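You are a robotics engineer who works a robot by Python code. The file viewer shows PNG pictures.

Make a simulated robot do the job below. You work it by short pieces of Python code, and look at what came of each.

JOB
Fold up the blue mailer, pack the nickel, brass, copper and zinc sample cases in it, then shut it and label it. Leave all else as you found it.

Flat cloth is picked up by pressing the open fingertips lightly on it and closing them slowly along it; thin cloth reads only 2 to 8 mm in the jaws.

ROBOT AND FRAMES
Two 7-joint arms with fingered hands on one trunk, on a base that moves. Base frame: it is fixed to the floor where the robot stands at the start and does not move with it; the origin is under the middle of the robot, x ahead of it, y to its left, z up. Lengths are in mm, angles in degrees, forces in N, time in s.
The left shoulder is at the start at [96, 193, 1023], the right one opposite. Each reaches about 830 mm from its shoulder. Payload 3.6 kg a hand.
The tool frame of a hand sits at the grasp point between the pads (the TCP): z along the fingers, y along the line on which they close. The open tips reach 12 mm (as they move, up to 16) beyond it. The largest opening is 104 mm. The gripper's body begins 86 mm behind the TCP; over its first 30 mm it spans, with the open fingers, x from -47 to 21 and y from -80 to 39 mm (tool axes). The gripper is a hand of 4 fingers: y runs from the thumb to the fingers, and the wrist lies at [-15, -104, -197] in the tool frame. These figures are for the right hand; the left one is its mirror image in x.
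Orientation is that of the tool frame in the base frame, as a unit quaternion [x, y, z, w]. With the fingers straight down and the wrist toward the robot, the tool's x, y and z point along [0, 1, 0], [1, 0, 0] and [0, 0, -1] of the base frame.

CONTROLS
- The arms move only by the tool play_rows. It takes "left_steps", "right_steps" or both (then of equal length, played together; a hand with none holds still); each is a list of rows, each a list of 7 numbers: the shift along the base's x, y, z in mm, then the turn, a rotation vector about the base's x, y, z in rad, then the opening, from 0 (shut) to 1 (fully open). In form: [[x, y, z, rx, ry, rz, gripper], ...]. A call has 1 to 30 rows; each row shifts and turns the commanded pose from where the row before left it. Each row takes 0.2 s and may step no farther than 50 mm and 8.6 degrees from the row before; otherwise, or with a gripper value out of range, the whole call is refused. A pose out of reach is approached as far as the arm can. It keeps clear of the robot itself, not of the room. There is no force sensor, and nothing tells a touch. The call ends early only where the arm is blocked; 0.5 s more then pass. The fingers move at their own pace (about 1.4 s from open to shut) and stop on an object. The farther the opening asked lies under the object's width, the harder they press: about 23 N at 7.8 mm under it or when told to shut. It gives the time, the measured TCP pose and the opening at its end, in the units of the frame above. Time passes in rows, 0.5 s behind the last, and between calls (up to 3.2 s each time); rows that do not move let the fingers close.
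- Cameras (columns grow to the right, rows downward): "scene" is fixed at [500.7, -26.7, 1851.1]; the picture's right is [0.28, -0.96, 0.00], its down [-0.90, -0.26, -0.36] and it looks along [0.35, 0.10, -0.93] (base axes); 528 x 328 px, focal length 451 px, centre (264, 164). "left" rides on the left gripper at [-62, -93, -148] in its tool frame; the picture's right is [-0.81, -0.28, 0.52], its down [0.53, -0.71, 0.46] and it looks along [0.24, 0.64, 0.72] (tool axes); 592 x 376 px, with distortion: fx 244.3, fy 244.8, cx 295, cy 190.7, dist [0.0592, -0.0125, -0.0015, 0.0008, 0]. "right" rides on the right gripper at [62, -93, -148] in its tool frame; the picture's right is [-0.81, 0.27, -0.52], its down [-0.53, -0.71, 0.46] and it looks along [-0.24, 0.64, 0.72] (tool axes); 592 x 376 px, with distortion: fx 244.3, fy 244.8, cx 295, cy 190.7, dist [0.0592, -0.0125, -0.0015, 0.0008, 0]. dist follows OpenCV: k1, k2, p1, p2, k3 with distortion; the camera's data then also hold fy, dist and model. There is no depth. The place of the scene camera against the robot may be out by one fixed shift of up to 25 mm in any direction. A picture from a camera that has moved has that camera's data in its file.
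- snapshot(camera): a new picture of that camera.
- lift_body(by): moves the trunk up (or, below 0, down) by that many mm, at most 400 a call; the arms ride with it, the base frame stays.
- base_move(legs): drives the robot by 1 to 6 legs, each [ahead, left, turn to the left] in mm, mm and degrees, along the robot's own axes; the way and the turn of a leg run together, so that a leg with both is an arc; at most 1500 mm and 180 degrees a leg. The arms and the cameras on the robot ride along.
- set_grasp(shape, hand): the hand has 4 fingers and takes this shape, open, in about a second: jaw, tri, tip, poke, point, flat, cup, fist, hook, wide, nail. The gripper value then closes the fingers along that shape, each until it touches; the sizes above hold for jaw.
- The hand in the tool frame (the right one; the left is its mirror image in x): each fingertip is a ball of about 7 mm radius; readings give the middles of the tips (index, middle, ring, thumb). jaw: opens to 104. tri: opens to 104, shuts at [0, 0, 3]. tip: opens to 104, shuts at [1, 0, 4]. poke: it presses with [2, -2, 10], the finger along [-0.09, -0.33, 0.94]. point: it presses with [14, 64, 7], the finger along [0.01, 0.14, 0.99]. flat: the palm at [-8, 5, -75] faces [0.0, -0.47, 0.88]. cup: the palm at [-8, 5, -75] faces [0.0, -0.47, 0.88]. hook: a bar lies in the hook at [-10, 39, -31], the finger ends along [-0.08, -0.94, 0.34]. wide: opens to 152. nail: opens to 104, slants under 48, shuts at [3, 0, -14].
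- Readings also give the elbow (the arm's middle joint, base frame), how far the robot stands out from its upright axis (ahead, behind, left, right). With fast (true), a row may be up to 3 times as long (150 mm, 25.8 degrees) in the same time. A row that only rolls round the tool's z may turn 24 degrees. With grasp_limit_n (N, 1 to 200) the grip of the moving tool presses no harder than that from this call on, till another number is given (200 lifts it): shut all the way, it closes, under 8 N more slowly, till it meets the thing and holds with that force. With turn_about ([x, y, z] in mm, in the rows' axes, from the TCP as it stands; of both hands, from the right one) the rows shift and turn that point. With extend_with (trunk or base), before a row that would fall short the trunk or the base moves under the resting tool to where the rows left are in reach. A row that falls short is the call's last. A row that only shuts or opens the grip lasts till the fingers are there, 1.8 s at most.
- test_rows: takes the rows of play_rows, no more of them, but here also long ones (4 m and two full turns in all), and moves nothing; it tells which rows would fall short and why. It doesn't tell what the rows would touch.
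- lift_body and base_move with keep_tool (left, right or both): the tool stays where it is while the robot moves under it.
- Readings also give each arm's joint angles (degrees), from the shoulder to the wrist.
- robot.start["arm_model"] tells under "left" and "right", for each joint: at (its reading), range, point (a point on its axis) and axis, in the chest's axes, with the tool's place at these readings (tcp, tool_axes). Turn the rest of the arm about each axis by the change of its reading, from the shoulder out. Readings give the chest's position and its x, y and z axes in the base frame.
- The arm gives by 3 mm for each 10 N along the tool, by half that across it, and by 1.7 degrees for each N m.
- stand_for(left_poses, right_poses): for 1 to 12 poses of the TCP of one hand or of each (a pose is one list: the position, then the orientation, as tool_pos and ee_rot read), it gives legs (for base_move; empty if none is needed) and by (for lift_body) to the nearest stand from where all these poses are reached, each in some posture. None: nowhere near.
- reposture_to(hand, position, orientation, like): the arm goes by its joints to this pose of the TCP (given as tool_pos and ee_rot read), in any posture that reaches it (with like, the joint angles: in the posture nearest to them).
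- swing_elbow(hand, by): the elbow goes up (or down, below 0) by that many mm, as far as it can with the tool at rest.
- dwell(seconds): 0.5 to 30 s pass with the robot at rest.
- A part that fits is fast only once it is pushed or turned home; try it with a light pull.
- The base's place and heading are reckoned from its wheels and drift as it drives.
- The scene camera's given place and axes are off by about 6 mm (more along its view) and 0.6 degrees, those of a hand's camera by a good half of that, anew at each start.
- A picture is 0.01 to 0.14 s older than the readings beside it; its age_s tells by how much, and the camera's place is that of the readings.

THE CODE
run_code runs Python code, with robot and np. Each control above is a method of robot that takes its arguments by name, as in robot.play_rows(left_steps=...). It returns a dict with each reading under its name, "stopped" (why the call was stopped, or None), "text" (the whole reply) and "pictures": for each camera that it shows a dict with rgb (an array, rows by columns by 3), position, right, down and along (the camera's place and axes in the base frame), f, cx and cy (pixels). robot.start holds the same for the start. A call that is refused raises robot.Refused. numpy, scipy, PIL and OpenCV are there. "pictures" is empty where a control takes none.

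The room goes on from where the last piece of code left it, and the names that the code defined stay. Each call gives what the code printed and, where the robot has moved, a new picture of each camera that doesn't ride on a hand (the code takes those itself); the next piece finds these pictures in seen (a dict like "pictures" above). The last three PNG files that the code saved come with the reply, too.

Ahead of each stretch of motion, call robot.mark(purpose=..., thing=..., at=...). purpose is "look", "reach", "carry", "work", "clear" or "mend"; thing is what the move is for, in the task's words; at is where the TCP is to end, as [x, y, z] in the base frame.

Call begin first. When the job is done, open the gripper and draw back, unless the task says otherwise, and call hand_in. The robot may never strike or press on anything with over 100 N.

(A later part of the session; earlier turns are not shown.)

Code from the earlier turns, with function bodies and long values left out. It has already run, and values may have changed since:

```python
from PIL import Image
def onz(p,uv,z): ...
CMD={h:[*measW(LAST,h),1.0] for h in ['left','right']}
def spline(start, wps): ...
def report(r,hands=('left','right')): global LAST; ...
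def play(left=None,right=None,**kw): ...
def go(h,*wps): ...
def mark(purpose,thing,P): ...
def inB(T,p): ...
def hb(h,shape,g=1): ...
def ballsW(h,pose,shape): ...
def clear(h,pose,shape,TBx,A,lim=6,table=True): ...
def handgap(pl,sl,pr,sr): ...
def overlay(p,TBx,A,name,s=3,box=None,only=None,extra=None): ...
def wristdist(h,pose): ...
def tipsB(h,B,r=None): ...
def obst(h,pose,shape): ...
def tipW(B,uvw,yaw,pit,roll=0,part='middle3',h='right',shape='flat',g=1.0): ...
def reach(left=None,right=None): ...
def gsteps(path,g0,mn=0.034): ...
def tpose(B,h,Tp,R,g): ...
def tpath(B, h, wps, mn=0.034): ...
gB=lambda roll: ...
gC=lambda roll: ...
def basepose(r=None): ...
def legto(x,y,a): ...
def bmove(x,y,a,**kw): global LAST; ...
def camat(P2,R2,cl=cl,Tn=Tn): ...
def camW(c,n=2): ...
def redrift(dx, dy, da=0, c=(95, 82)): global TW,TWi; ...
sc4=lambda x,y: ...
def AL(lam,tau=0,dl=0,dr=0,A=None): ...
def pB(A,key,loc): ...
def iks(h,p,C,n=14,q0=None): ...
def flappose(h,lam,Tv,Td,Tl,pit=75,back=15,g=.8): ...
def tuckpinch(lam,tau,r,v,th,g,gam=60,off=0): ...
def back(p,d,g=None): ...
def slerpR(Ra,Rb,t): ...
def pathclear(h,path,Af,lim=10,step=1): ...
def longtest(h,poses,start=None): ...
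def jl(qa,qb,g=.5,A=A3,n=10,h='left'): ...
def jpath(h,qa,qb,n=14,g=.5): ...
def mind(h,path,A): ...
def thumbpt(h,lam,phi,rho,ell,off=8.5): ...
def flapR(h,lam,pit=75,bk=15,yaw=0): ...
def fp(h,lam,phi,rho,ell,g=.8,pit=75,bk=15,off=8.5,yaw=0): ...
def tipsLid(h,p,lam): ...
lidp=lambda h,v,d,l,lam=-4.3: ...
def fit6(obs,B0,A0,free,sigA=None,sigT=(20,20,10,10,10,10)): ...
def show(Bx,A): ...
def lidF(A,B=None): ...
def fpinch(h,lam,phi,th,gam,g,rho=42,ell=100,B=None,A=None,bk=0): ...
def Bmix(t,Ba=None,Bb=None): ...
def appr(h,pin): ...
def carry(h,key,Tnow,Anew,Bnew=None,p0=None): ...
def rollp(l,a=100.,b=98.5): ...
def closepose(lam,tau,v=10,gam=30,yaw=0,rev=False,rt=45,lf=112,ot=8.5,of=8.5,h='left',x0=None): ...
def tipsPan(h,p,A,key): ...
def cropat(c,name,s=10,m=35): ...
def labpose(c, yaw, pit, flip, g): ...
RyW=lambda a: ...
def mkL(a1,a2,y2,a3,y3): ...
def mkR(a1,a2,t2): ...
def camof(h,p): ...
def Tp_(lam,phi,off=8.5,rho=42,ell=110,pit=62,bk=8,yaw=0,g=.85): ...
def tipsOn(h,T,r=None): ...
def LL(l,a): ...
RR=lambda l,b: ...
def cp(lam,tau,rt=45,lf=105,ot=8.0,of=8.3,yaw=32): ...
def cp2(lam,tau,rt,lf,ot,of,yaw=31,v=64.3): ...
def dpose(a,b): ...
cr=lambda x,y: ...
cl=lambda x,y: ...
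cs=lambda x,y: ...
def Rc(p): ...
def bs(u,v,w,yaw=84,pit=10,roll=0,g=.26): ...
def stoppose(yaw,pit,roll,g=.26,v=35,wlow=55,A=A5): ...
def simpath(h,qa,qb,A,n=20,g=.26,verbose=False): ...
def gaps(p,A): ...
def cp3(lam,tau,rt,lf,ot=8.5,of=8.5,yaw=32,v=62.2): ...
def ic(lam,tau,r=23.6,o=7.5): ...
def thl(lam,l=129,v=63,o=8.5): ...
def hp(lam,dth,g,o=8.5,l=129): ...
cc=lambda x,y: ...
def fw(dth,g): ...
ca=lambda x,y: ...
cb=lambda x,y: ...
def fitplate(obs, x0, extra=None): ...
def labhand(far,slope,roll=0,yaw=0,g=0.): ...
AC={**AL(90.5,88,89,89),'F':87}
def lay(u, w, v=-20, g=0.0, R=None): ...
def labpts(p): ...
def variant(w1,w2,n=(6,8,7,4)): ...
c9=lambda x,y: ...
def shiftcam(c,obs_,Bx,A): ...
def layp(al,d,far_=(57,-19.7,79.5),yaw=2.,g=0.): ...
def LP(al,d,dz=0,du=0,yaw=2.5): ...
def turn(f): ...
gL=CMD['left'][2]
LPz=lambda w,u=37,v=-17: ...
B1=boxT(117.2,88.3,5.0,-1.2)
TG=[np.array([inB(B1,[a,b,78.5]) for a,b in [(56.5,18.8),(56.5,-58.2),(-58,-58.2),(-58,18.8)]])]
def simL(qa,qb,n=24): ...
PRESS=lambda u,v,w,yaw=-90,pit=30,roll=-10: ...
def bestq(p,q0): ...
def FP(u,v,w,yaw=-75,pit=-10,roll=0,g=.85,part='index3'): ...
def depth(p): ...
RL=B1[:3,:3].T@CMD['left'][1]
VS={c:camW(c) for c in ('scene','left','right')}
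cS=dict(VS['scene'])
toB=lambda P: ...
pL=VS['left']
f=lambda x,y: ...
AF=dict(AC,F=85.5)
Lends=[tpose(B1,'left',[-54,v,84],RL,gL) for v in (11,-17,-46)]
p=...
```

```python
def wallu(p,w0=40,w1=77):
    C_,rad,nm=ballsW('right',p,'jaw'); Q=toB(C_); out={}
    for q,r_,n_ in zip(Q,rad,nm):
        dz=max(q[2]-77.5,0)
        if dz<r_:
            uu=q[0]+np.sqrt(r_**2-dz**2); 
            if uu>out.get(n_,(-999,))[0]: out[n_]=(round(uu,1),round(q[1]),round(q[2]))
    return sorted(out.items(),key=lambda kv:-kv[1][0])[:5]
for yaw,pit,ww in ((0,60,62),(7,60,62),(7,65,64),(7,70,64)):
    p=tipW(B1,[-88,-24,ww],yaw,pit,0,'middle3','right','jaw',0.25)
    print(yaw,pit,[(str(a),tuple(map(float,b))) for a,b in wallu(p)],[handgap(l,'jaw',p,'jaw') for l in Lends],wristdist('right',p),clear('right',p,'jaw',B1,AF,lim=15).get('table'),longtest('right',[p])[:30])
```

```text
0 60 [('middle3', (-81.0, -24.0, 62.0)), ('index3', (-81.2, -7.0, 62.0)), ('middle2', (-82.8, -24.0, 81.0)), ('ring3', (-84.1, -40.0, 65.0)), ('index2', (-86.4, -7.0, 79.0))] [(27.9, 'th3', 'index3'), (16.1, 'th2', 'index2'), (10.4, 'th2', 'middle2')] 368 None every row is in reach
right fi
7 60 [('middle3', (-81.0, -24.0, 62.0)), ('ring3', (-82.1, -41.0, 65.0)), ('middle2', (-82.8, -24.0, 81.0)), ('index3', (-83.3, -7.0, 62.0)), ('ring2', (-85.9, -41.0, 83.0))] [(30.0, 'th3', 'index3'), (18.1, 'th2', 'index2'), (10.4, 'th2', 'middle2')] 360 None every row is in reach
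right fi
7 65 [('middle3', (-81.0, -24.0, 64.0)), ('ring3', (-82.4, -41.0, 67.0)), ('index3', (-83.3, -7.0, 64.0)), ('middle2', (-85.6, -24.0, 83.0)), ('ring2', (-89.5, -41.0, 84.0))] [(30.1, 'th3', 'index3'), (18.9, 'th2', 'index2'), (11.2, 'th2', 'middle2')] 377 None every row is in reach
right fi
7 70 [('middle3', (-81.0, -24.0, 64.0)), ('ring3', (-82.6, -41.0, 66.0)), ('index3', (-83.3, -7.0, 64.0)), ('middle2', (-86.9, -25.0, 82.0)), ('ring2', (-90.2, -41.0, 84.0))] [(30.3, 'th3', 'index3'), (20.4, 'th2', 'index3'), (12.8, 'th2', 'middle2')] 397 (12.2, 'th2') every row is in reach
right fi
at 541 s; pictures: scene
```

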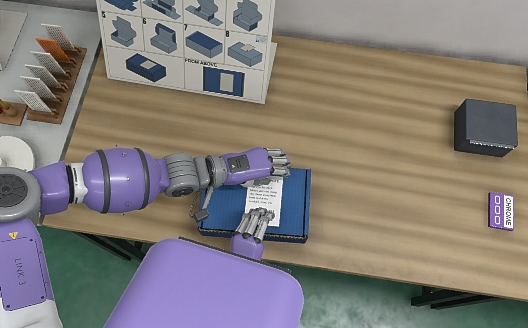

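```python
RW=lambda uvw,yaw=3,pit=65: tipW(B1,uvw,yaw,pit,0,'middle3','right','jaw',0.25)
a=RW([-84,-26,122],-8,63); Rm_=slerpR(CMD['right'][1],RW([0,0,0])[1],0.5)
def withR(p,R,tip):
    o,nm=hb('right','jaw',0.25); return (inB(B1,tip)-R@o[nm=='middle3'][-1,:3],R,0.25)
a=withR(a,Rm_,[-86,-26,124])
pR=go('right',(*a,4),(*RW([-100,-30,78]),3),(*RW([-96,-30,63]),2),(*RW([-86,-30,63]),4))
print(reach(right=pR))
pathclear('right',pR,AF,lim=7)
print([handgap(CMD['left'],'jaw',p,'jaw')[0] for p in pR])
```

```text
every row is in reach
   8 [11. 59. 45.] {'F': (5.0, 'middle3', 'out')} {}
   9 [13. 59. 45.] {'F': (2.4, 'middle3', 'out')} {}
   10 [16. 60. 45.] {'F': (-0.6, 'middle3', 'out'), 'tuck': (4.8, 'middle3', 'out')} {}
   11 [19. 60. 45.] {'F': (-3.3, 'middle3', 'out'), 'lid': (5.7, 'middle3', 'in'), 'tuck': (2.1, 'middle3', 'out')} {}
   12 [21. 60. 45.] {'F': (-5.0, 'middle3', 'out'), 'lid': (4.0, 'middle3', 'in'), 'tuck': (0.4, 'middle3', 'out')} {}
[50.5, 61.5, 69.7, 78.0, 89.0, 103.1, 109.0, 110.6, 109.7, 107.2, 104.4, 101.9, 100.2]
at 541 s; pictures: scene
```

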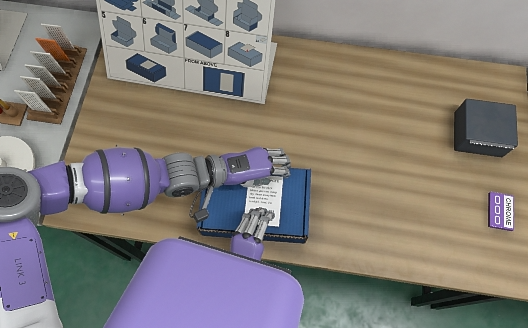

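```python
mark('reach','blue mailer (steady its front wall)',pR[-1][0])
r=play(right=pR); report(r,('left',))
print(tipsB('right',B1), tipsB('left',B1))
def look(s=7):
    global VS,cS
    VS={c:camW(c) for c in ('scene','left','right')}; cS=dict(VS['scene']); cS['position']=cS['position']+[-2,-3.4,0]
    overlay(cS,B1,AC,'a.png',s=s,box=(170,110,340,270),only=('lid','F'),extra=TG); overlay(VS['left'],B1,AC,'b.png',s=3,only=('lid','F','oL'),extra=TG)
look()
```

```text
t 544.1 stopped: None chest [333.2, 0.6, 1193.9]
right W [18.38 59.25 45.12] err [-2.24 -0.82 -0.23] [ 0.08 -0.04 -0.09] w 27.6 q [17.1, 29.2, -60.7, 112.9, -103.8, -58.5, 106.6] 
   tips [[5.8, 20.5, 4.4], [-11.1, 19.2, 3.3], [-27.6, 21.1, 0.2], [-0.1, -20.9, 3.3]]
t 544.1 stopped: None chest [333.2, 0.6, 1193.9]
left W [162.56  54.31 101.12] err [-0.17 -1.13  6.33] [-0.12 -0.18  0.08] w 34.9 q [-66.6, 141.1, 63.5, 101.4, 80.9, 4.5, 0.0] 
   tips [[-5.6, 23.6, 3.8], [10.5, 24.5, 3.6], [27.1, 23.8, -0.1], [0.0, -23.9, 2.8]]
[[ -88.65  -13.91   63.06]
 [ -89.33  -30.87   62.33]
 [ -90.5   -47.45   65.34]
 [-106.78  -20.69   25.98]] [[ 44.29 -60.72 110.89]
 [ 59.71 -56.05 111.55]
 [ 74.56 -48.24 114.43]
 [ 35.9  -19.63  87.89]]
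at 544 s; pictures: scene, a.png, b.png
```

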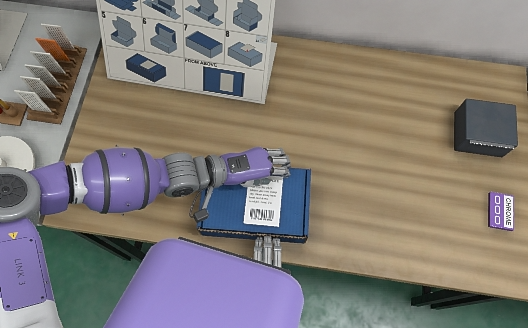

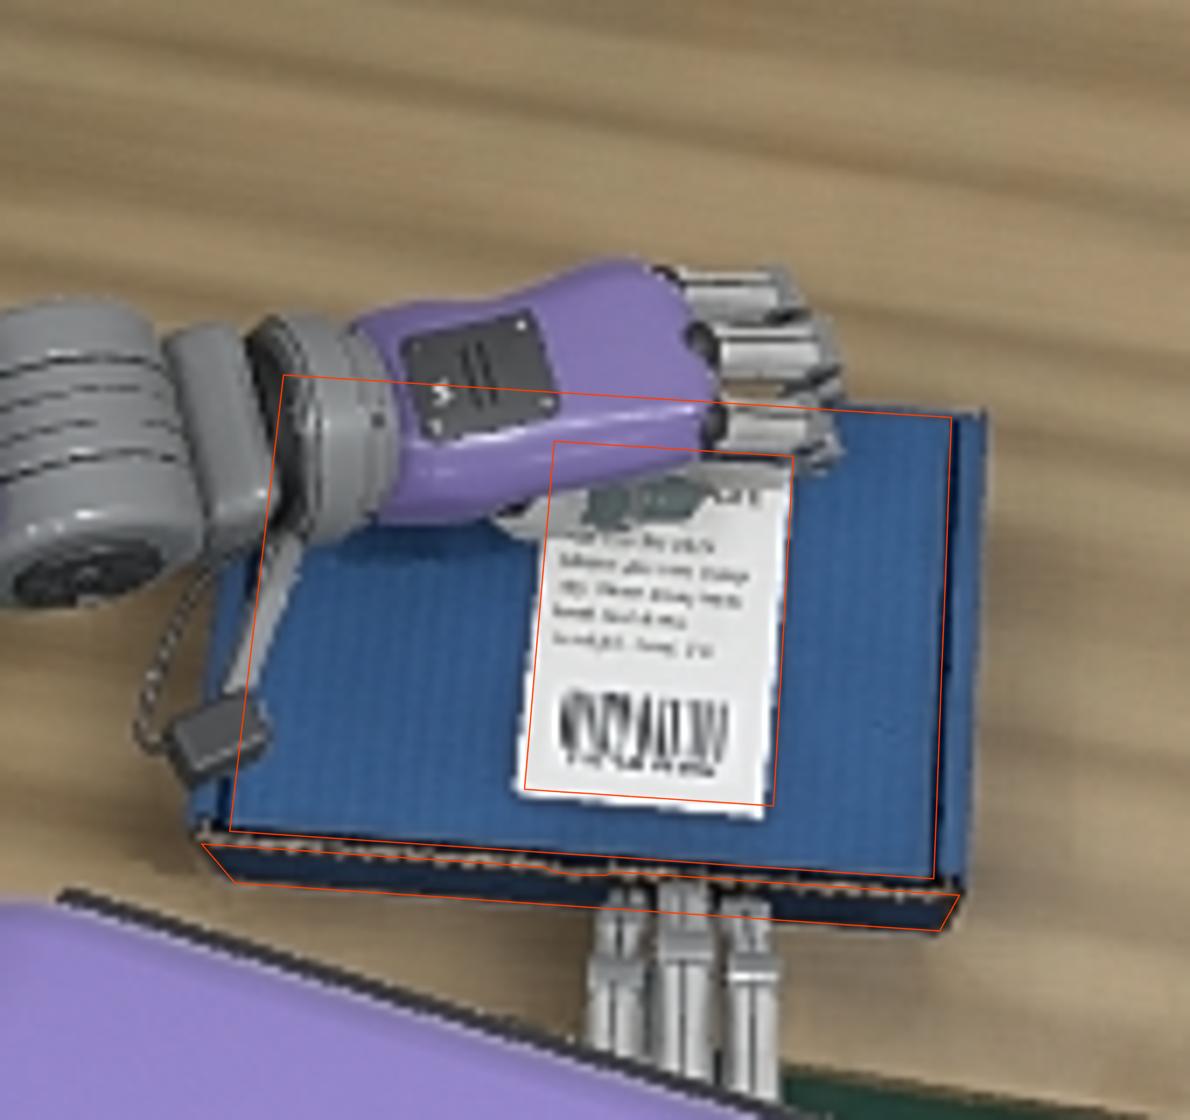

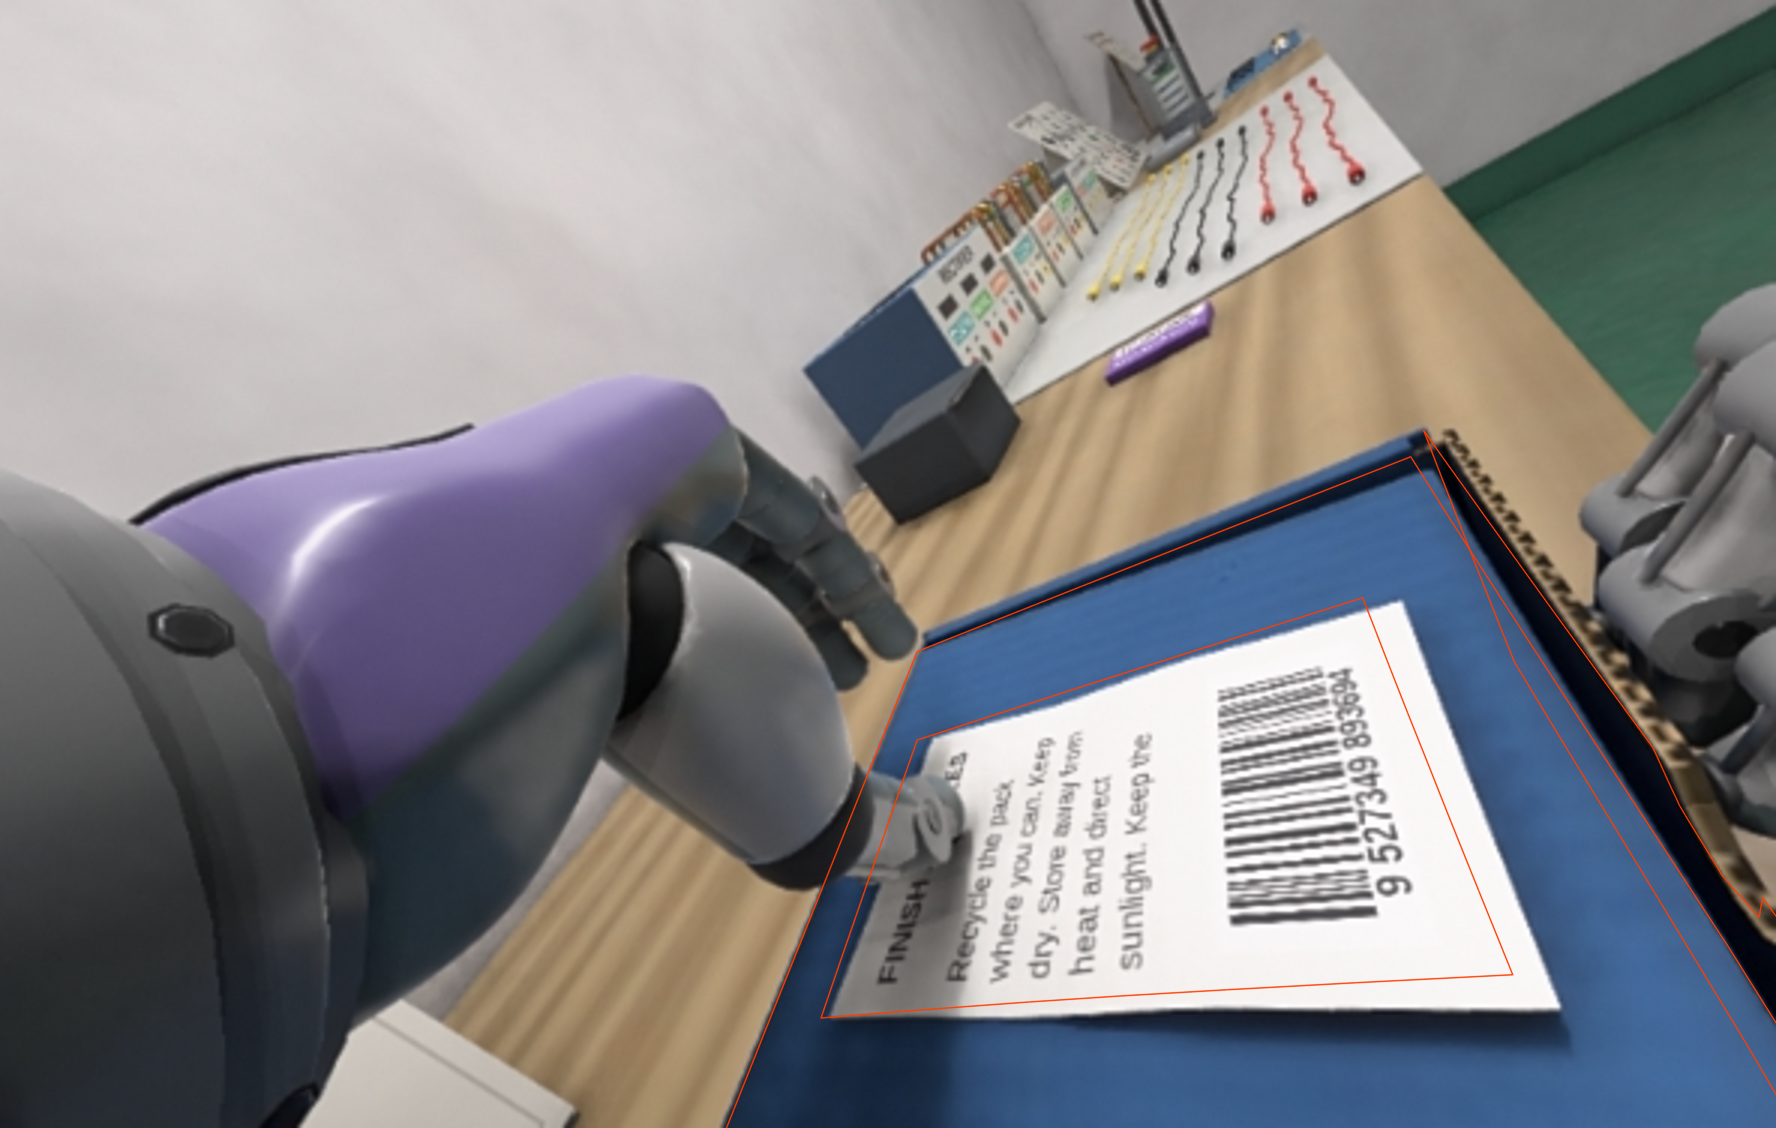

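```python
pL=tpath(B1,'left',[([30,-19,84],RL,gL,1),([-4,-18,83.5],RL,gL,4)])
print(reach(left=pL))
mark('work','label',pL[-1][0])
r=play(left=pL); report(r,('right',))
print(tipsB('right',B1), tipsB('left',B1))
look()
```

```text
every row is in reach
t 545.6 stopped: None chest [332.9, 3.3, 1191.4]
left W [123.19  54.29 101.22] err [0.89 1.38 4.93] [ 0.16 -0.39  0.02] w 36.7 q [-56.2, 142.7, 49.3, 111.4, 117.7, 15.5, -32.4] 
   tips [[-5.6, 23.6, 3.8], [10.5, 24.5, 3.6], [27.1, 23.8, -0.1], [-1.5, -26.5, 3.5]]
t 545.6 stopped: None chest [332.9, 3.3, 1191.4]
right W [18.84 59.59 44.92] err [-1.79 -0.48 -0.43] [ 0.02 -0.15  0.16] w 24.8 q [17.1, 29.3, -60.5, 113.5, -103.6, -58.3, 106.0] 
   tips [[6.3, 20.8, 4.8], [-12.1, 19.8, 5.1], [-27.6, 21.1, 0.2], [-0.1, -20.9, 3.3]]
[[ -87.76  -13.01   62.98]
 [ -86.9   -31.39   61.95]
 [ -89.94  -47.08   65.19]
 [-106.26  -20.44   25.77]] [[  5.01 -57.36 110.9 ]
 [ 20.43 -52.7  111.64]
 [ 35.27 -44.92 114.62]
 [ -5.28 -14.84  86.13]]
at 546 s; pictures: scene, a.png, b.png
```

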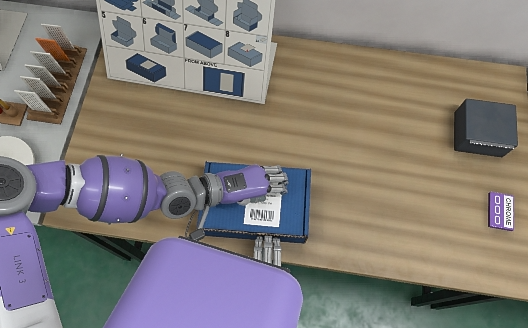

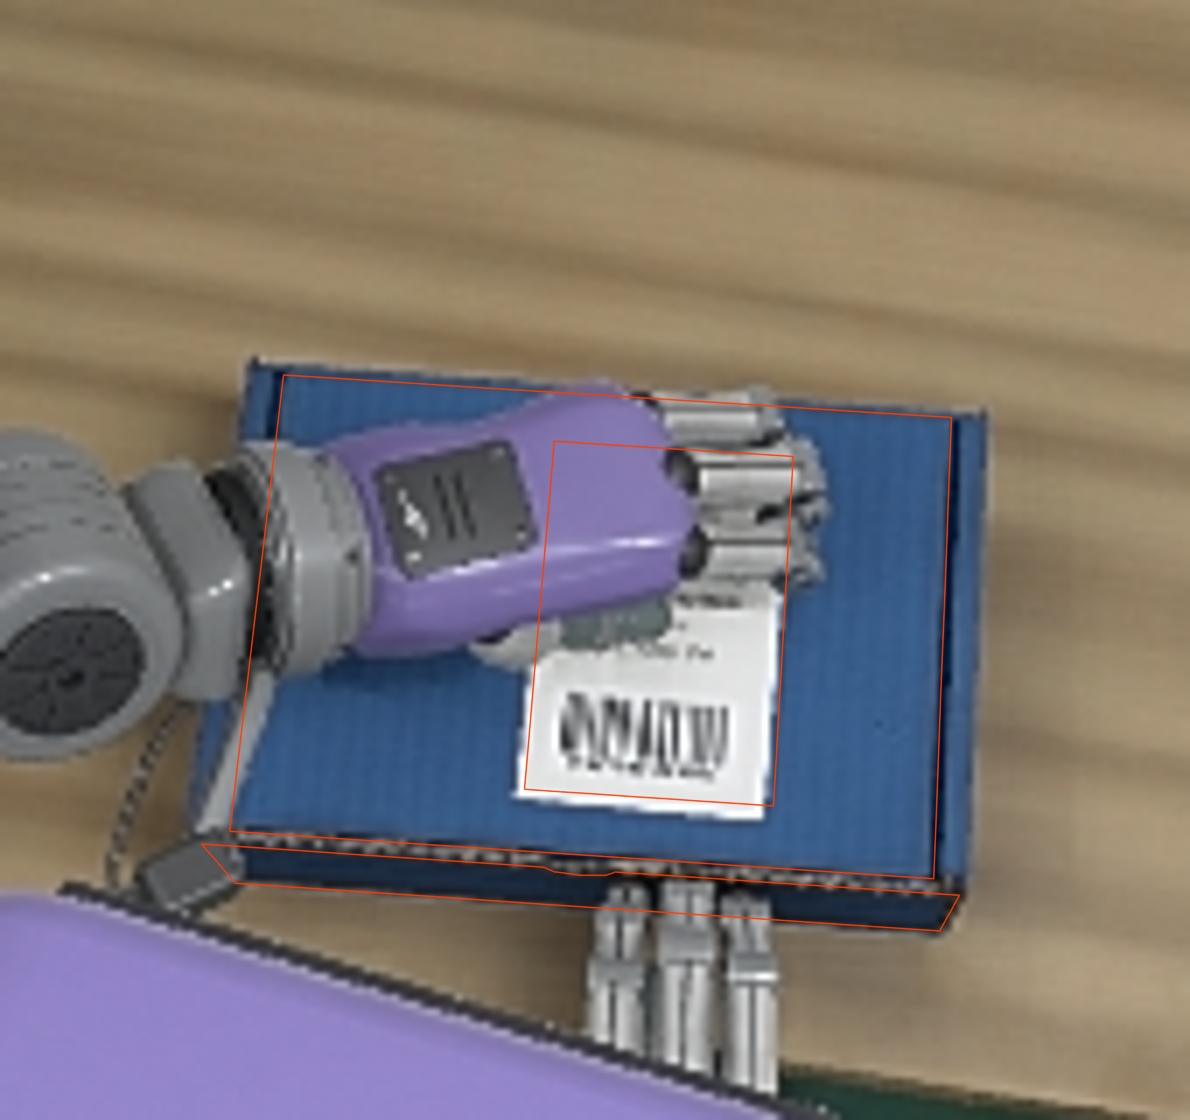

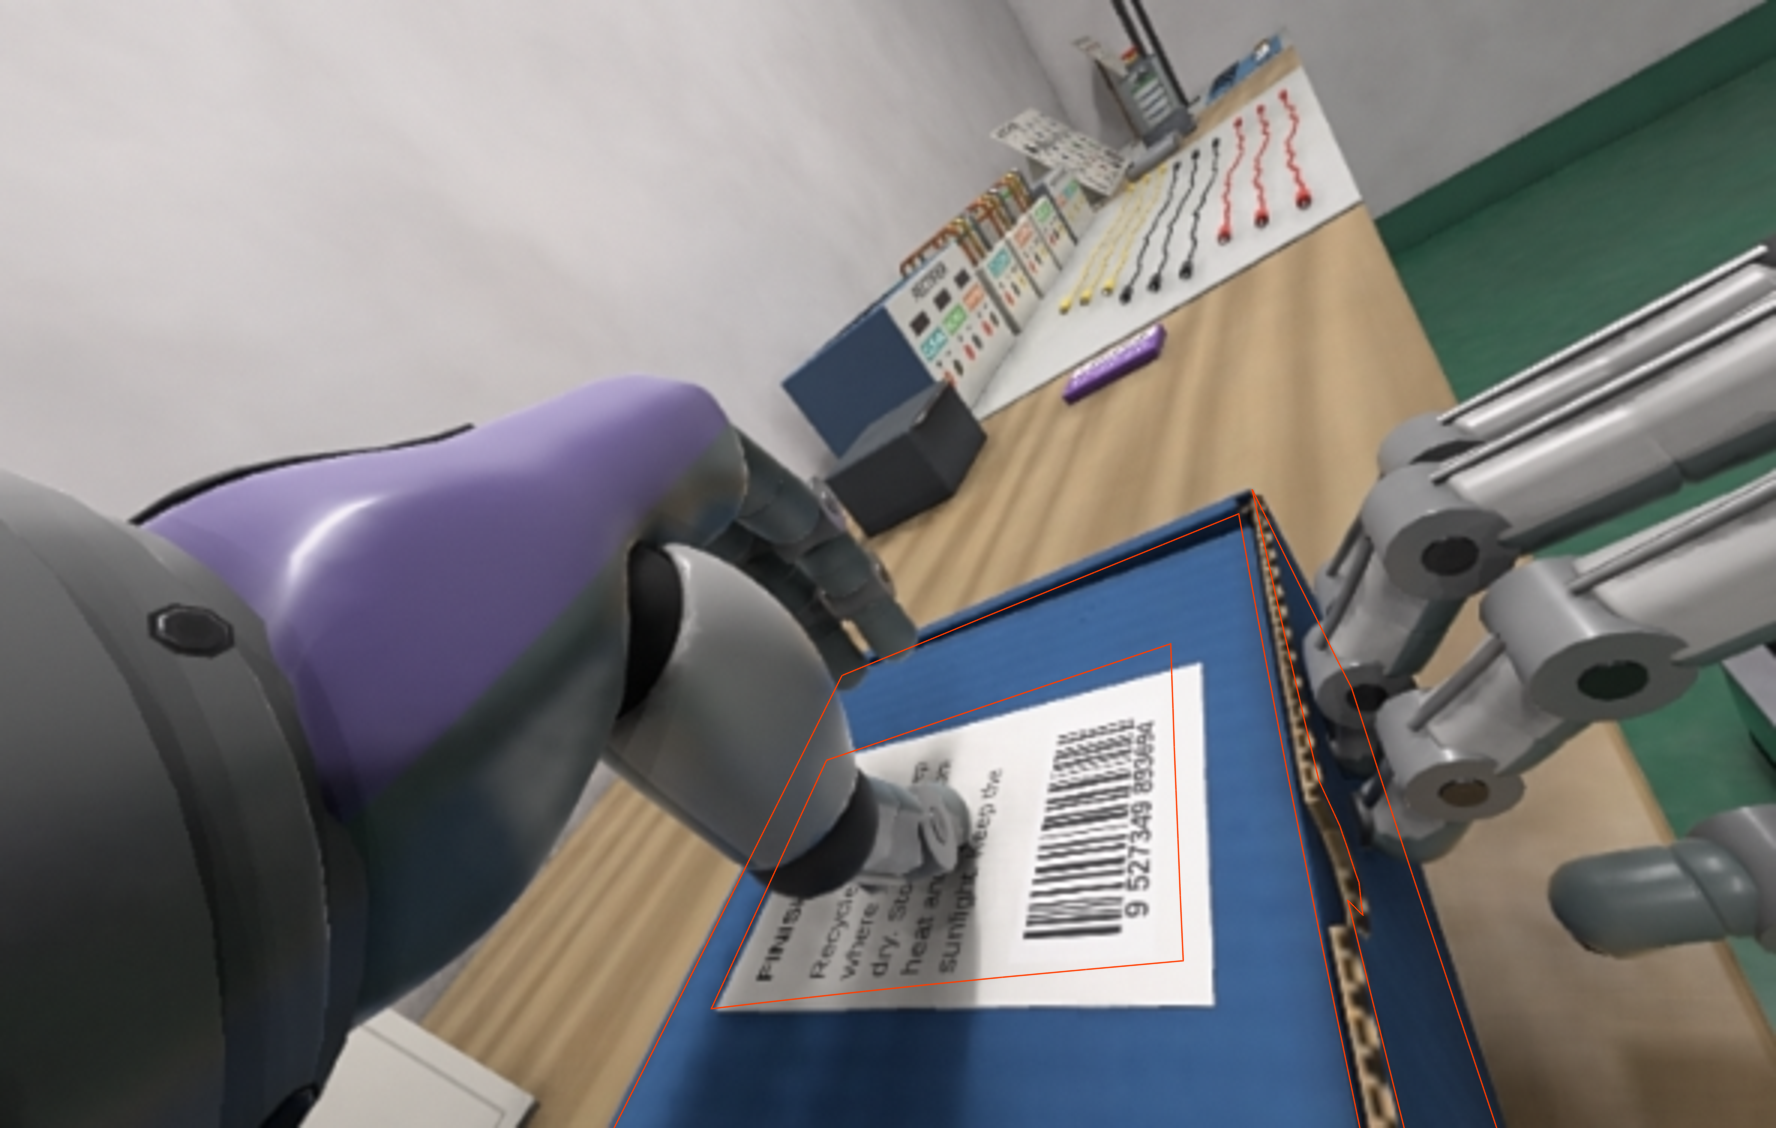

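```python
def tseq(B,h,start,segs,R,g):
    out=[];cur=[np.array(start,float),R,g]
    for wps in segs:
        sp=spline(cur,[(np.array(w[0],float),R,g,w[1]) for w in wps]); out+=sp; cur=[sp[-1][0],R,g]
    return [tpose(B,h,*p) for p in out],np.array([p[0] for p in out])
segs=[[([-53,-18,82.3],4)],
      [([-50,-17,94],1),([0,-5,100],2),([45,6,95],2),([47,7,84.5],2)],
      [([-54,9,82.3],8)]]
pL,T=tseq(B1,'left',[-4,-18,83.5],segs,RL,gL); print(T.round(1)); print(len(pL),reach(left=pL))
print([handgap(p,'jaw',CMD['right'],'jaw')[0] for p in pL])
for p in pL[::3]: print({k:v for k,v in clear('left',p,'jaw',B1,AC,lim=8).items() if v[1]!='th3'},obst('left',p,'jaw'))
print(handgap(tpose(B1,'left',[-54,-47,82.3],RL,gL),'jaw',CMD['right'],'jaw'))
```

```text
[[-13.3 -18.   83.3]
 [-28.5 -18.   82.9]
 [-43.7 -18.   82.5]
 [-53.  -18.   82.3]
 [-50.  -17.   94. ]
 [-29.7 -12.   98.3]
 [  0.   -5.  100. ]
 [ 27.9   1.7  98.3]
 [ 45.    6.   95. ]
 [ 46.5   6.7  89.5]
 [ 47.    7.   84.5]
 [ 39.8   7.1  84.3]
 [ 27.9   7.4  84.1]
 [ 13.    7.7  83.8]
 [ -3.5   8.   83.4]
 [-20.    8.3  83. ]
 [-34.9   8.6  82.7]
 [-46.8   8.9  82.5]
 [-54.    9.   82.3]]
19 every row is in reach
[54.2, 40.2, 26.4, 18.2, 26.2, 46.4, 75.2, 101.5, 116.9, 116.9, 116.2, 109.5, 98.7, 85.4, 71.3, 57.8, 45.0, 34.9, 28.9]
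{} {}
{} {}
{} {}
{} {}
{} {}
{} {}
{} {}
(9.0, 'th2', 'middle2')
at 546 s; pictures: scene
```

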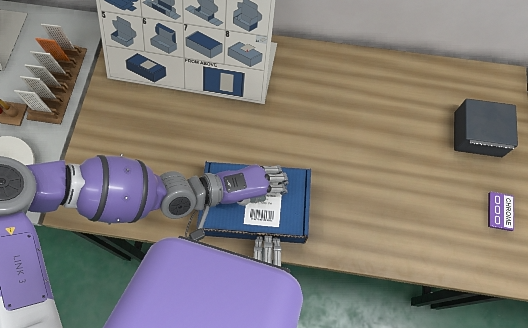

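```python
mark('work','label',pL[-1][0])
r=play(left=pL); report(r,('right',))
print(tipsB('right',B1), tipsB('left',B1))
look()
```

```text
t 550.0 stopped: None chest [334.2, 1.0, 1196.0]
left W [72.25 75.04 98.22] err [ 2.11 -0.41  3.13] [ 0.14 -0.45  0.29] w 33.1 q [-53.3, 139.0, 41.4, 122.0, 122.3, 22.8, -40.8] 
   tips [[-5.6, 23.6, 3.8], [10.5, 24.5, 3.6], [27.1, 23.8, -0.1], [0.2, -24.5, 3.2]]
t 550.0 stopped: None chest [334.2, 1.0, 1196.0]
right W [20.52 60.07 45.72] err [-0.11 -0.01  0.37] [0.06 0.03 0.1 ] w 27.9 q [17.7, 29.4, -61.4, 112.4, -103.4, -59.1, 106.8] 
   tips [[6.1, 19.9, 3.9], [-11.4, 19.9, 3.3], [-27.6, 21.1, 0.2], [-0.1, -20.9, 3.3]]
[[ -87.17  -12.98   63.31]
 [ -86.77  -30.48   63.55]
 [ -88.19  -46.79   65.93]
 [-104.61  -20.09   26.59]] [[-43.83 -32.23 107.91]
 [-28.43 -27.5  108.67]
 [-13.63 -19.65 111.65]
 [-52.18   9.3   84.38]]
at 550 s; pictures: scene, a.png, b.png
```

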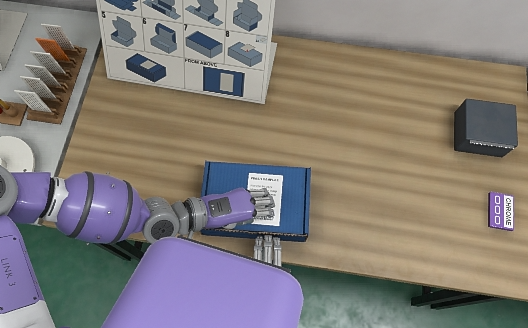

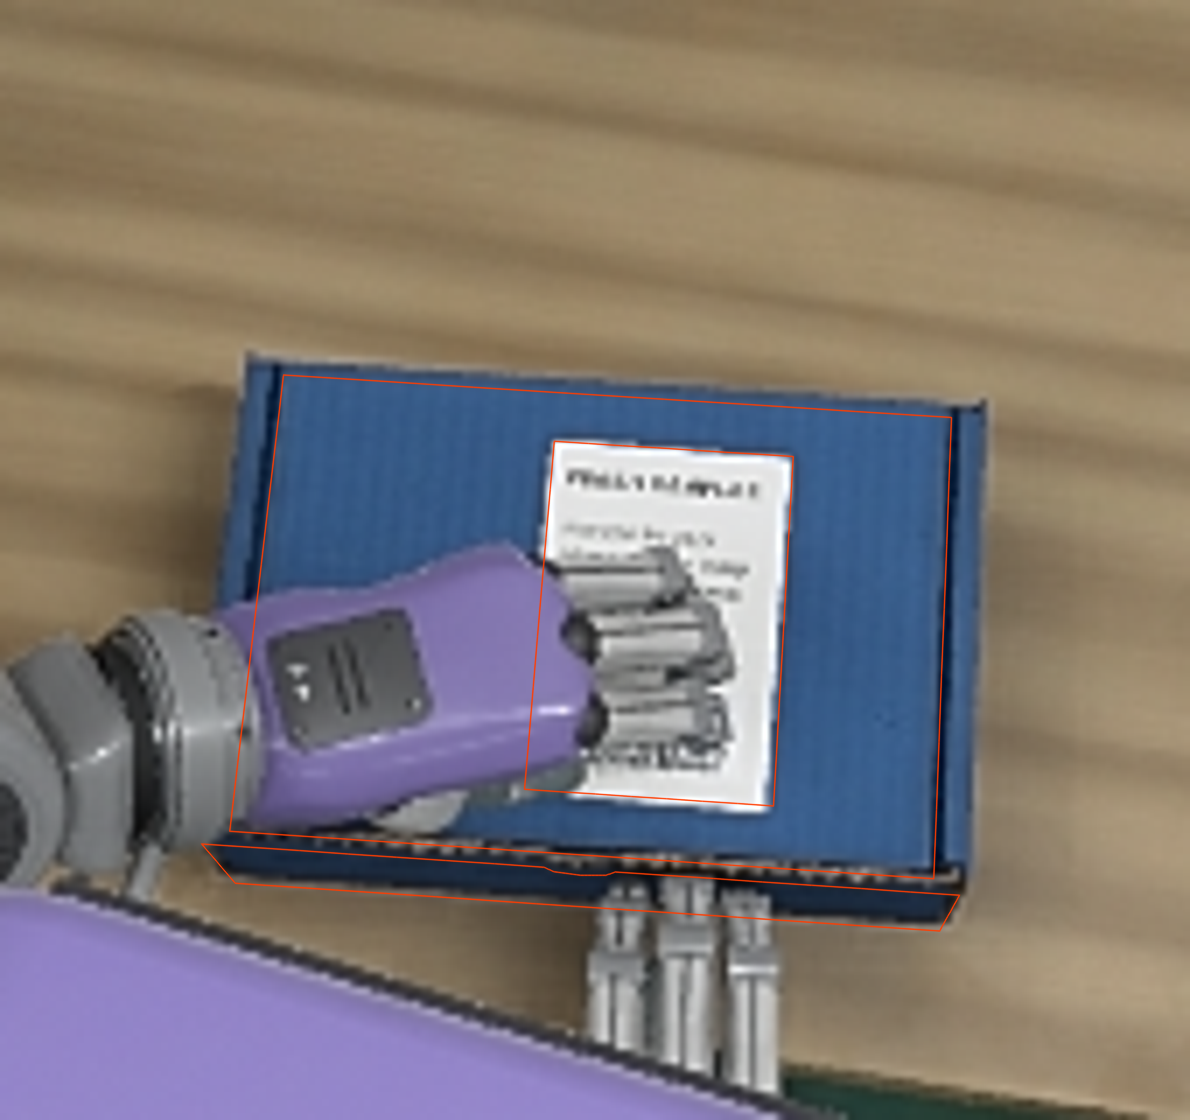

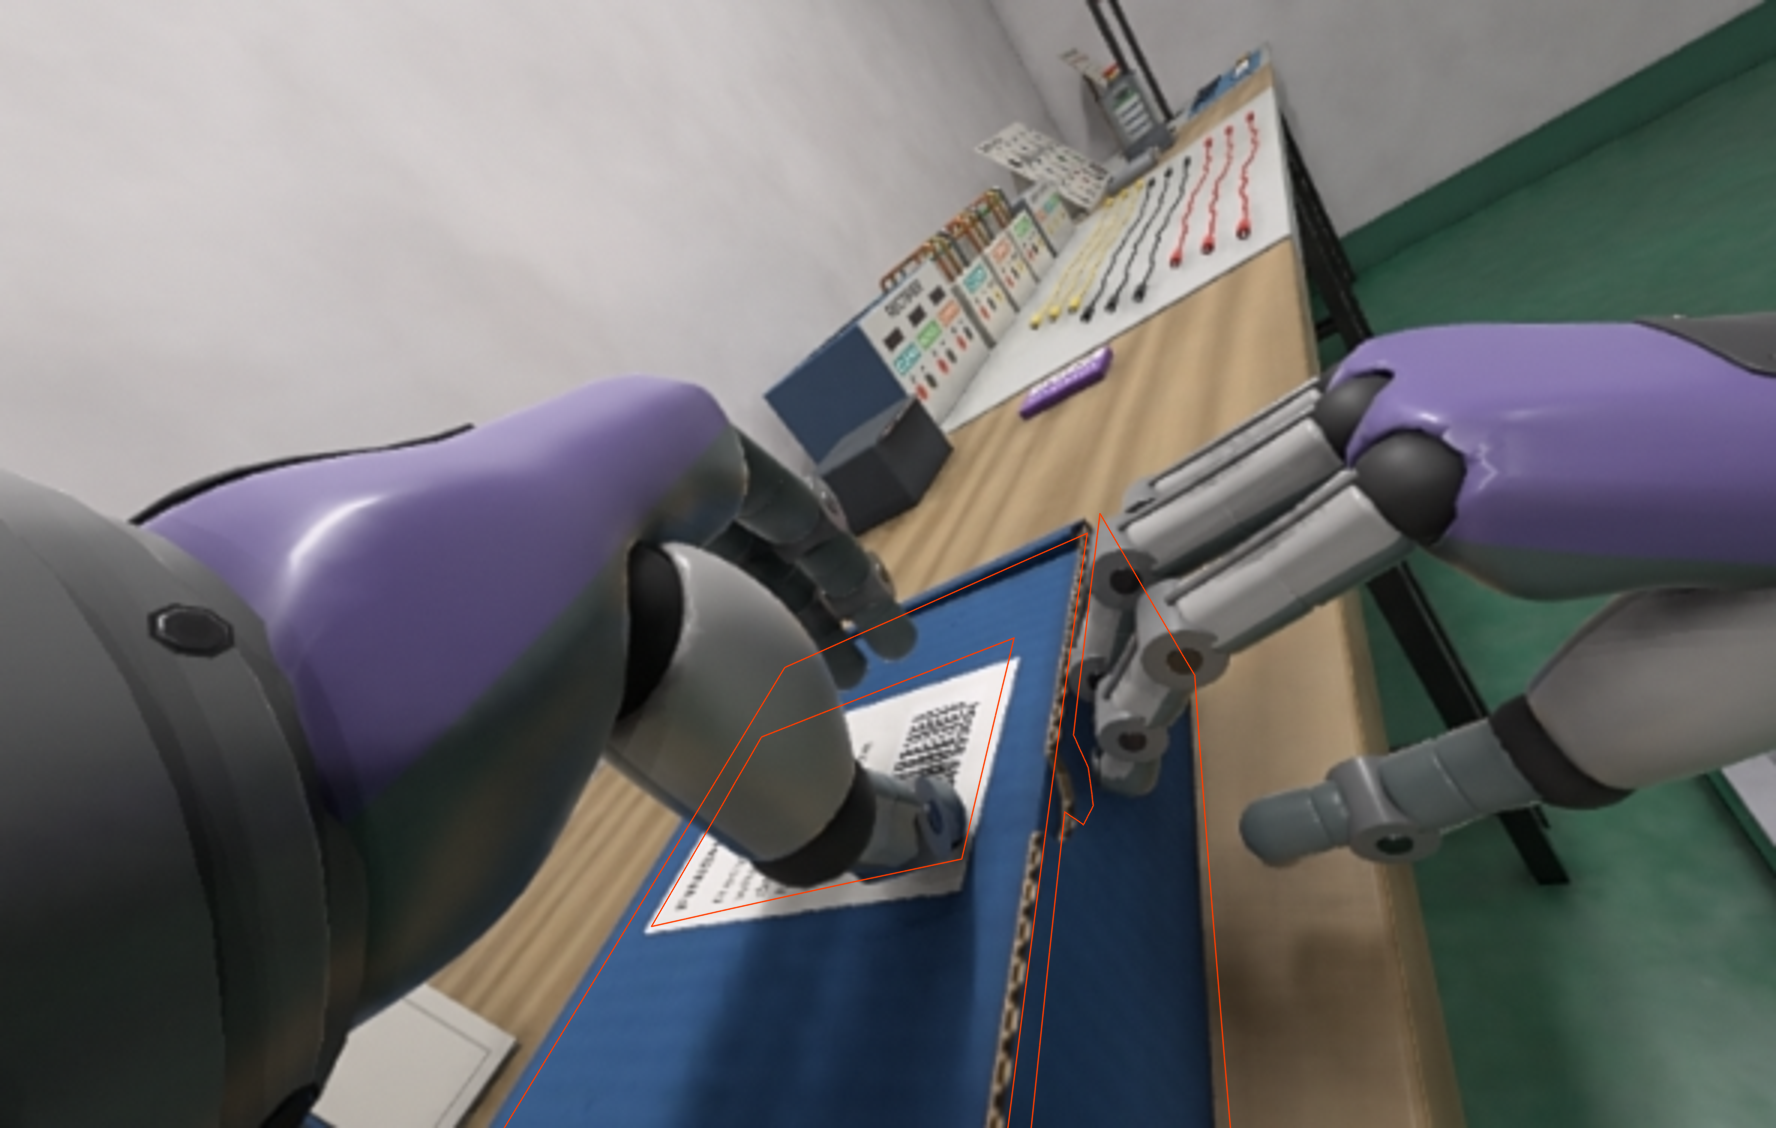

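```python
segs=[[([-51,8,94],1),([0,-20,100],2),([46,-46,95],2),([48,-48,84.3],2)],
      [([-52,-46,81.8],8)]]
pL,T=tseq(B1,'left',[-54,9,82.3],segs,RL,gL); t_=reach(left=pL); print(len(pL),t_)
print([handgap(p,'jaw',CMD['right'],'jaw')[0] for p in pL])
if t_.startswith('every'):
    mark('work','label',pL[-1][0])
    r=play(left=pL); report(r,('right',))
    print(tipsB('right',B1), tipsB('left',B1))
    look()
```

```text
15 every row is in reach
[34.7, 49.2, 70.6, 93.4, 106.9, 105.9, 102.5, 98.5, 87.3, 73.5, 58.5, 43.0, 29.0, 17.7, 10.8]
t 553.5 stopped: None chest [335.1, 1.9, 1193.0]
left W [80.3  20.73 97.32] err [ 3.39 -0.1   2.73] [ 0.14 -0.48  0.19] w 34.0 q [-57.8, 146.8, 48.6, 118.7, 139.0, 24.4, -53.8] 
   tips [[-5.6, 23.6, 3.8], [10.5, 24.5, 3.6], [27.1, 23.8, -0.1], [1.2, -22.7, 2.5]]
t 553.5 stopped: None chest [335.1, 1.9, 1193.0]
right W [20.67 59.74 46.22] err [ 0.05 -0.33  0.87] [0.06 0.03 0.1 ] w 27.9 q [17.8, 29.5, -61.2, 112.9, -103.2, -58.9, 106.4] 
   tips [[6.1, 19.9, 3.9], [-11.4, 19.9, 3.3], [-27.6, 21.1, 0.2], [-0.1, -20.9, 3.3]]
[[ -87.04  -13.32   63.81]
 [ -86.64  -30.82   64.05]
 [ -88.07  -47.12   66.43]
 [-104.48  -20.43   27.09]] [[-40.59 -87.04 107.01]
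 [-25.18 -82.34 107.77]
 [-10.36 -74.51 110.77]
 [-47.51 -46.31  85.  ]]
at 553 s; pictures: scene, a.png, b.png
```

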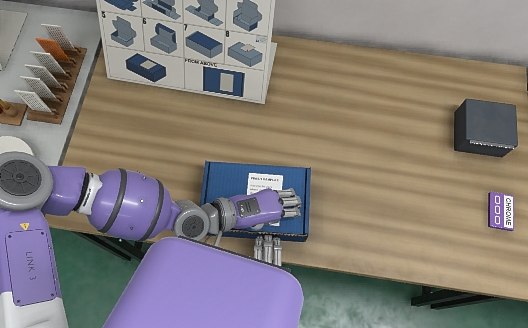

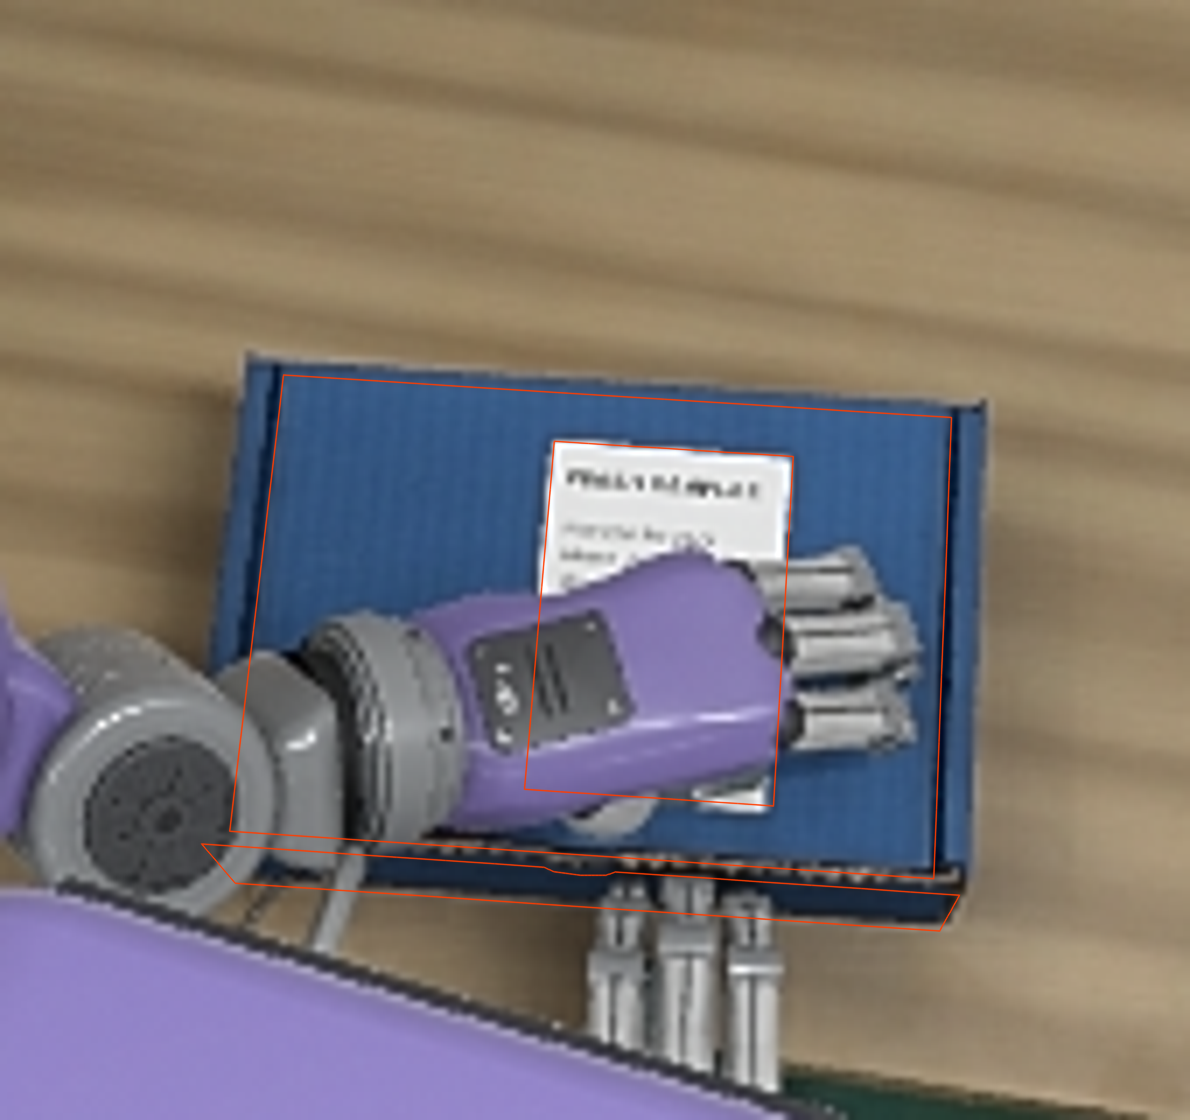

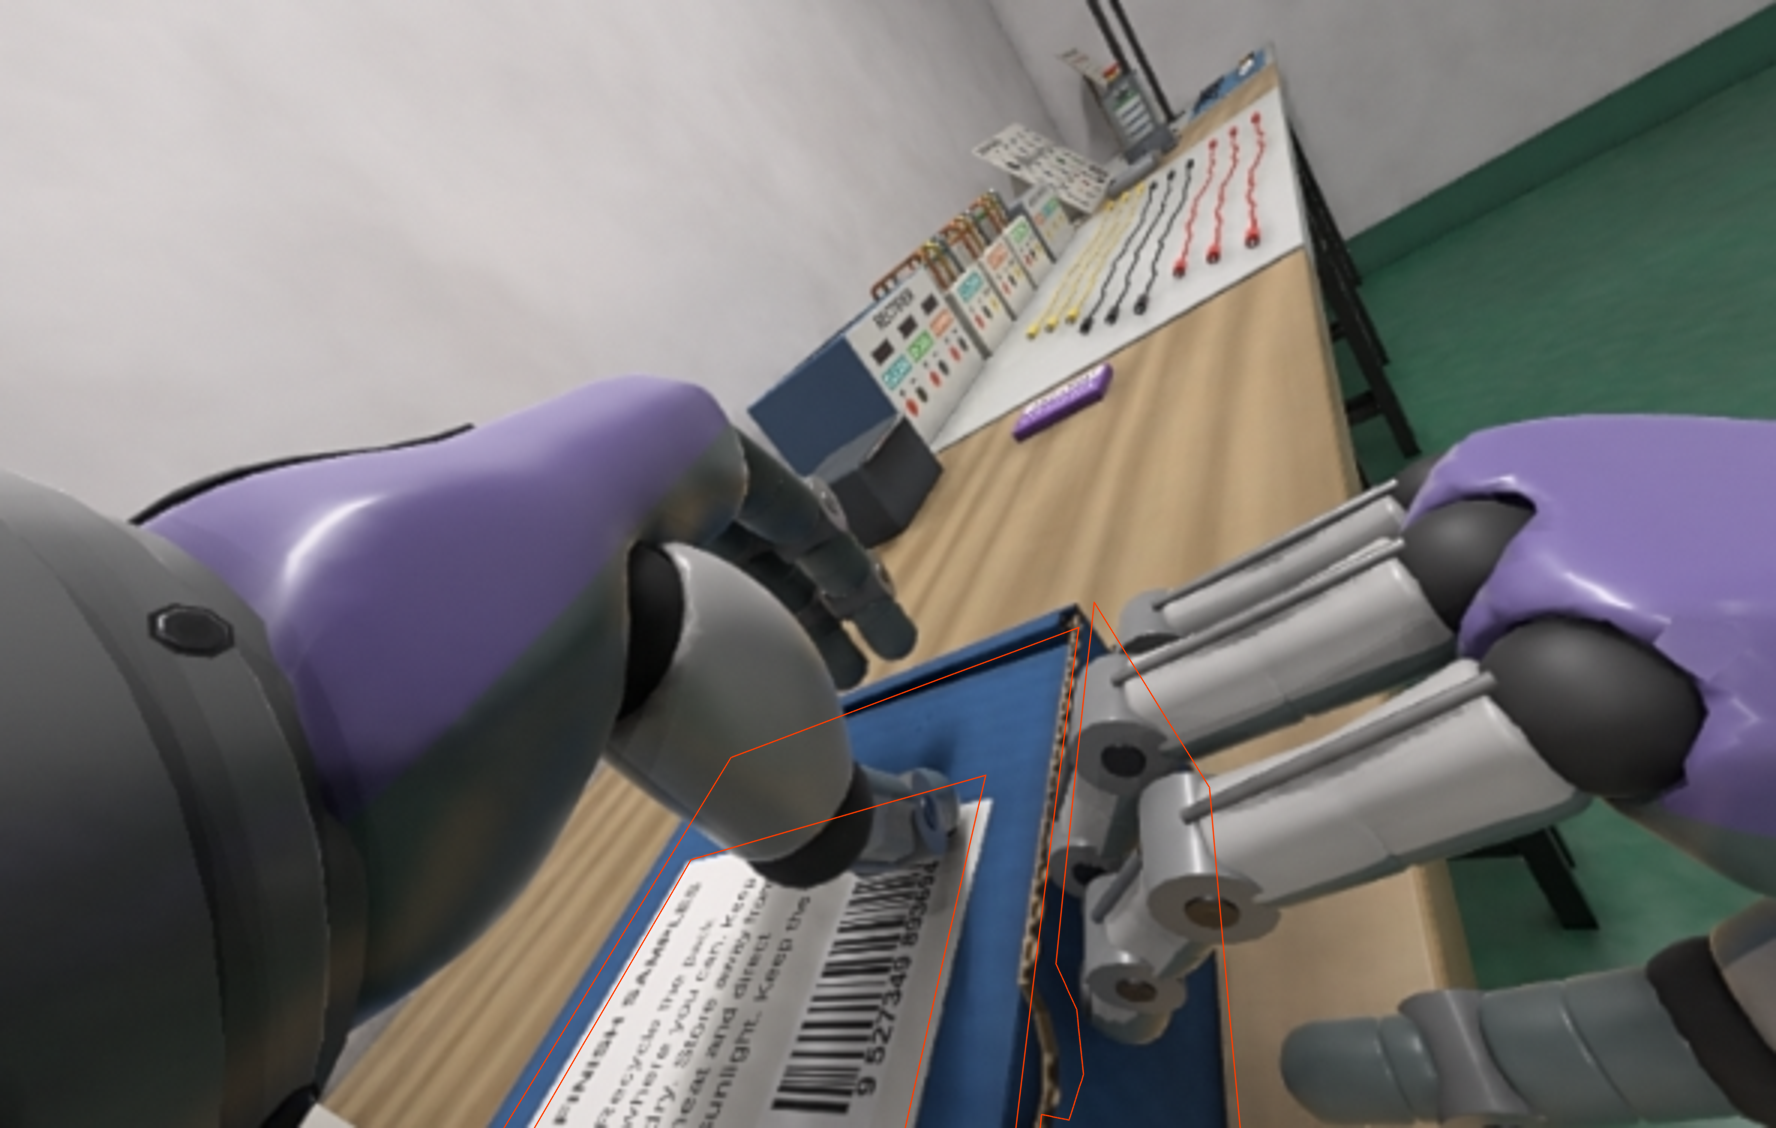

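```python
pL=tpath(B1,'left',[([-50,-44,97],RL,gL,1),([-25,15,125],RL,0.45,3),([-5,85,150],RL,0.7,3)])
pR=gsteps(go('right',(*tipW(B1,[-104,-32,68],3,65,0,'middle3','right','jaw',0.25),2),(*tipW(B1,[-112,-85,120],8,60,0,'middle3','right','jaw',0.55),5)),0.25)
print(reach(left=pL,right=pR))
pathclear('left',pL,AC,lim=8); print('R'); pathclear('right',pR,AC,lim=8)
print([handgap(a,'jaw',b,'jaw')[0] for a,b in zip(pL,pR)])
```

```text
every row is in reach
R
   0 [12. 59. 47.] {'F': (5.4, 'middle3', 'out')} {}
[26.5, 46.2, 67.4, 90.7, 116.8, 139.6, 154.0]
at 553 s; pictures: scene
```

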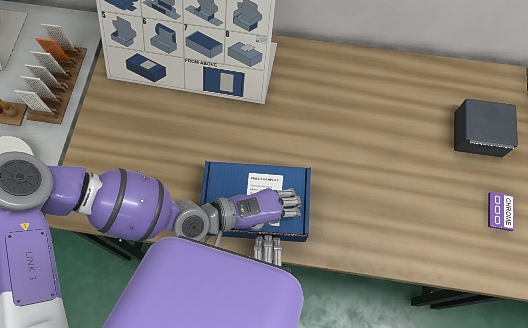

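```python
mark('clear','blue mailer',pL[-1][0])
r=play(left=pL,right=pR)
VS={c:camW(c) for c in ('scene','left','right')}; cS=dict(VS['scene']); cS['position']=cS['position']+[-2,-3.4,0]
overlay(cS,None,AC,'a.png',s=9,box=(170,130,340,270)); overlay(VS['left'],None,AC,'b.png',s=3); overlay(VS['right'],None,AC,'c.png',s=3)
```

```text
t 555.5 stopped: None chest [333.8, 1.4, 1193.1]
left W [119.35 139.21 170.62] err [ 0.29 -0.77 -1.59] [ 0.2  -0.13  0.11] w 71.4 q [-59.8, 119.1, 68.1, 118.3, 131.0, -8.7, -51.4] 
   tips [[-5.6, 43.2, 4.0], [11.1, 42.9, 4.1], [28.3, 44.0, 0.0], [0.0, -44.3, 3.0]]
right W [-7.76 -0.03 89.92] err [ 2.4   0.28 -0.12] [-0.18  0.04 -0.16] w 55.5 q [11.1, 48.0, -56.5, 132.9, -93.1, -55.1, 102.3] 
   tips [[6.0, 35.7, 3.9], [-11.8, 35.8, 3.5], [-28.6, 36.5, 0.1], [-1.6, -37.3, 2.6]]
at 556 s; pictures: scene, a.png, b.png, c.png
```

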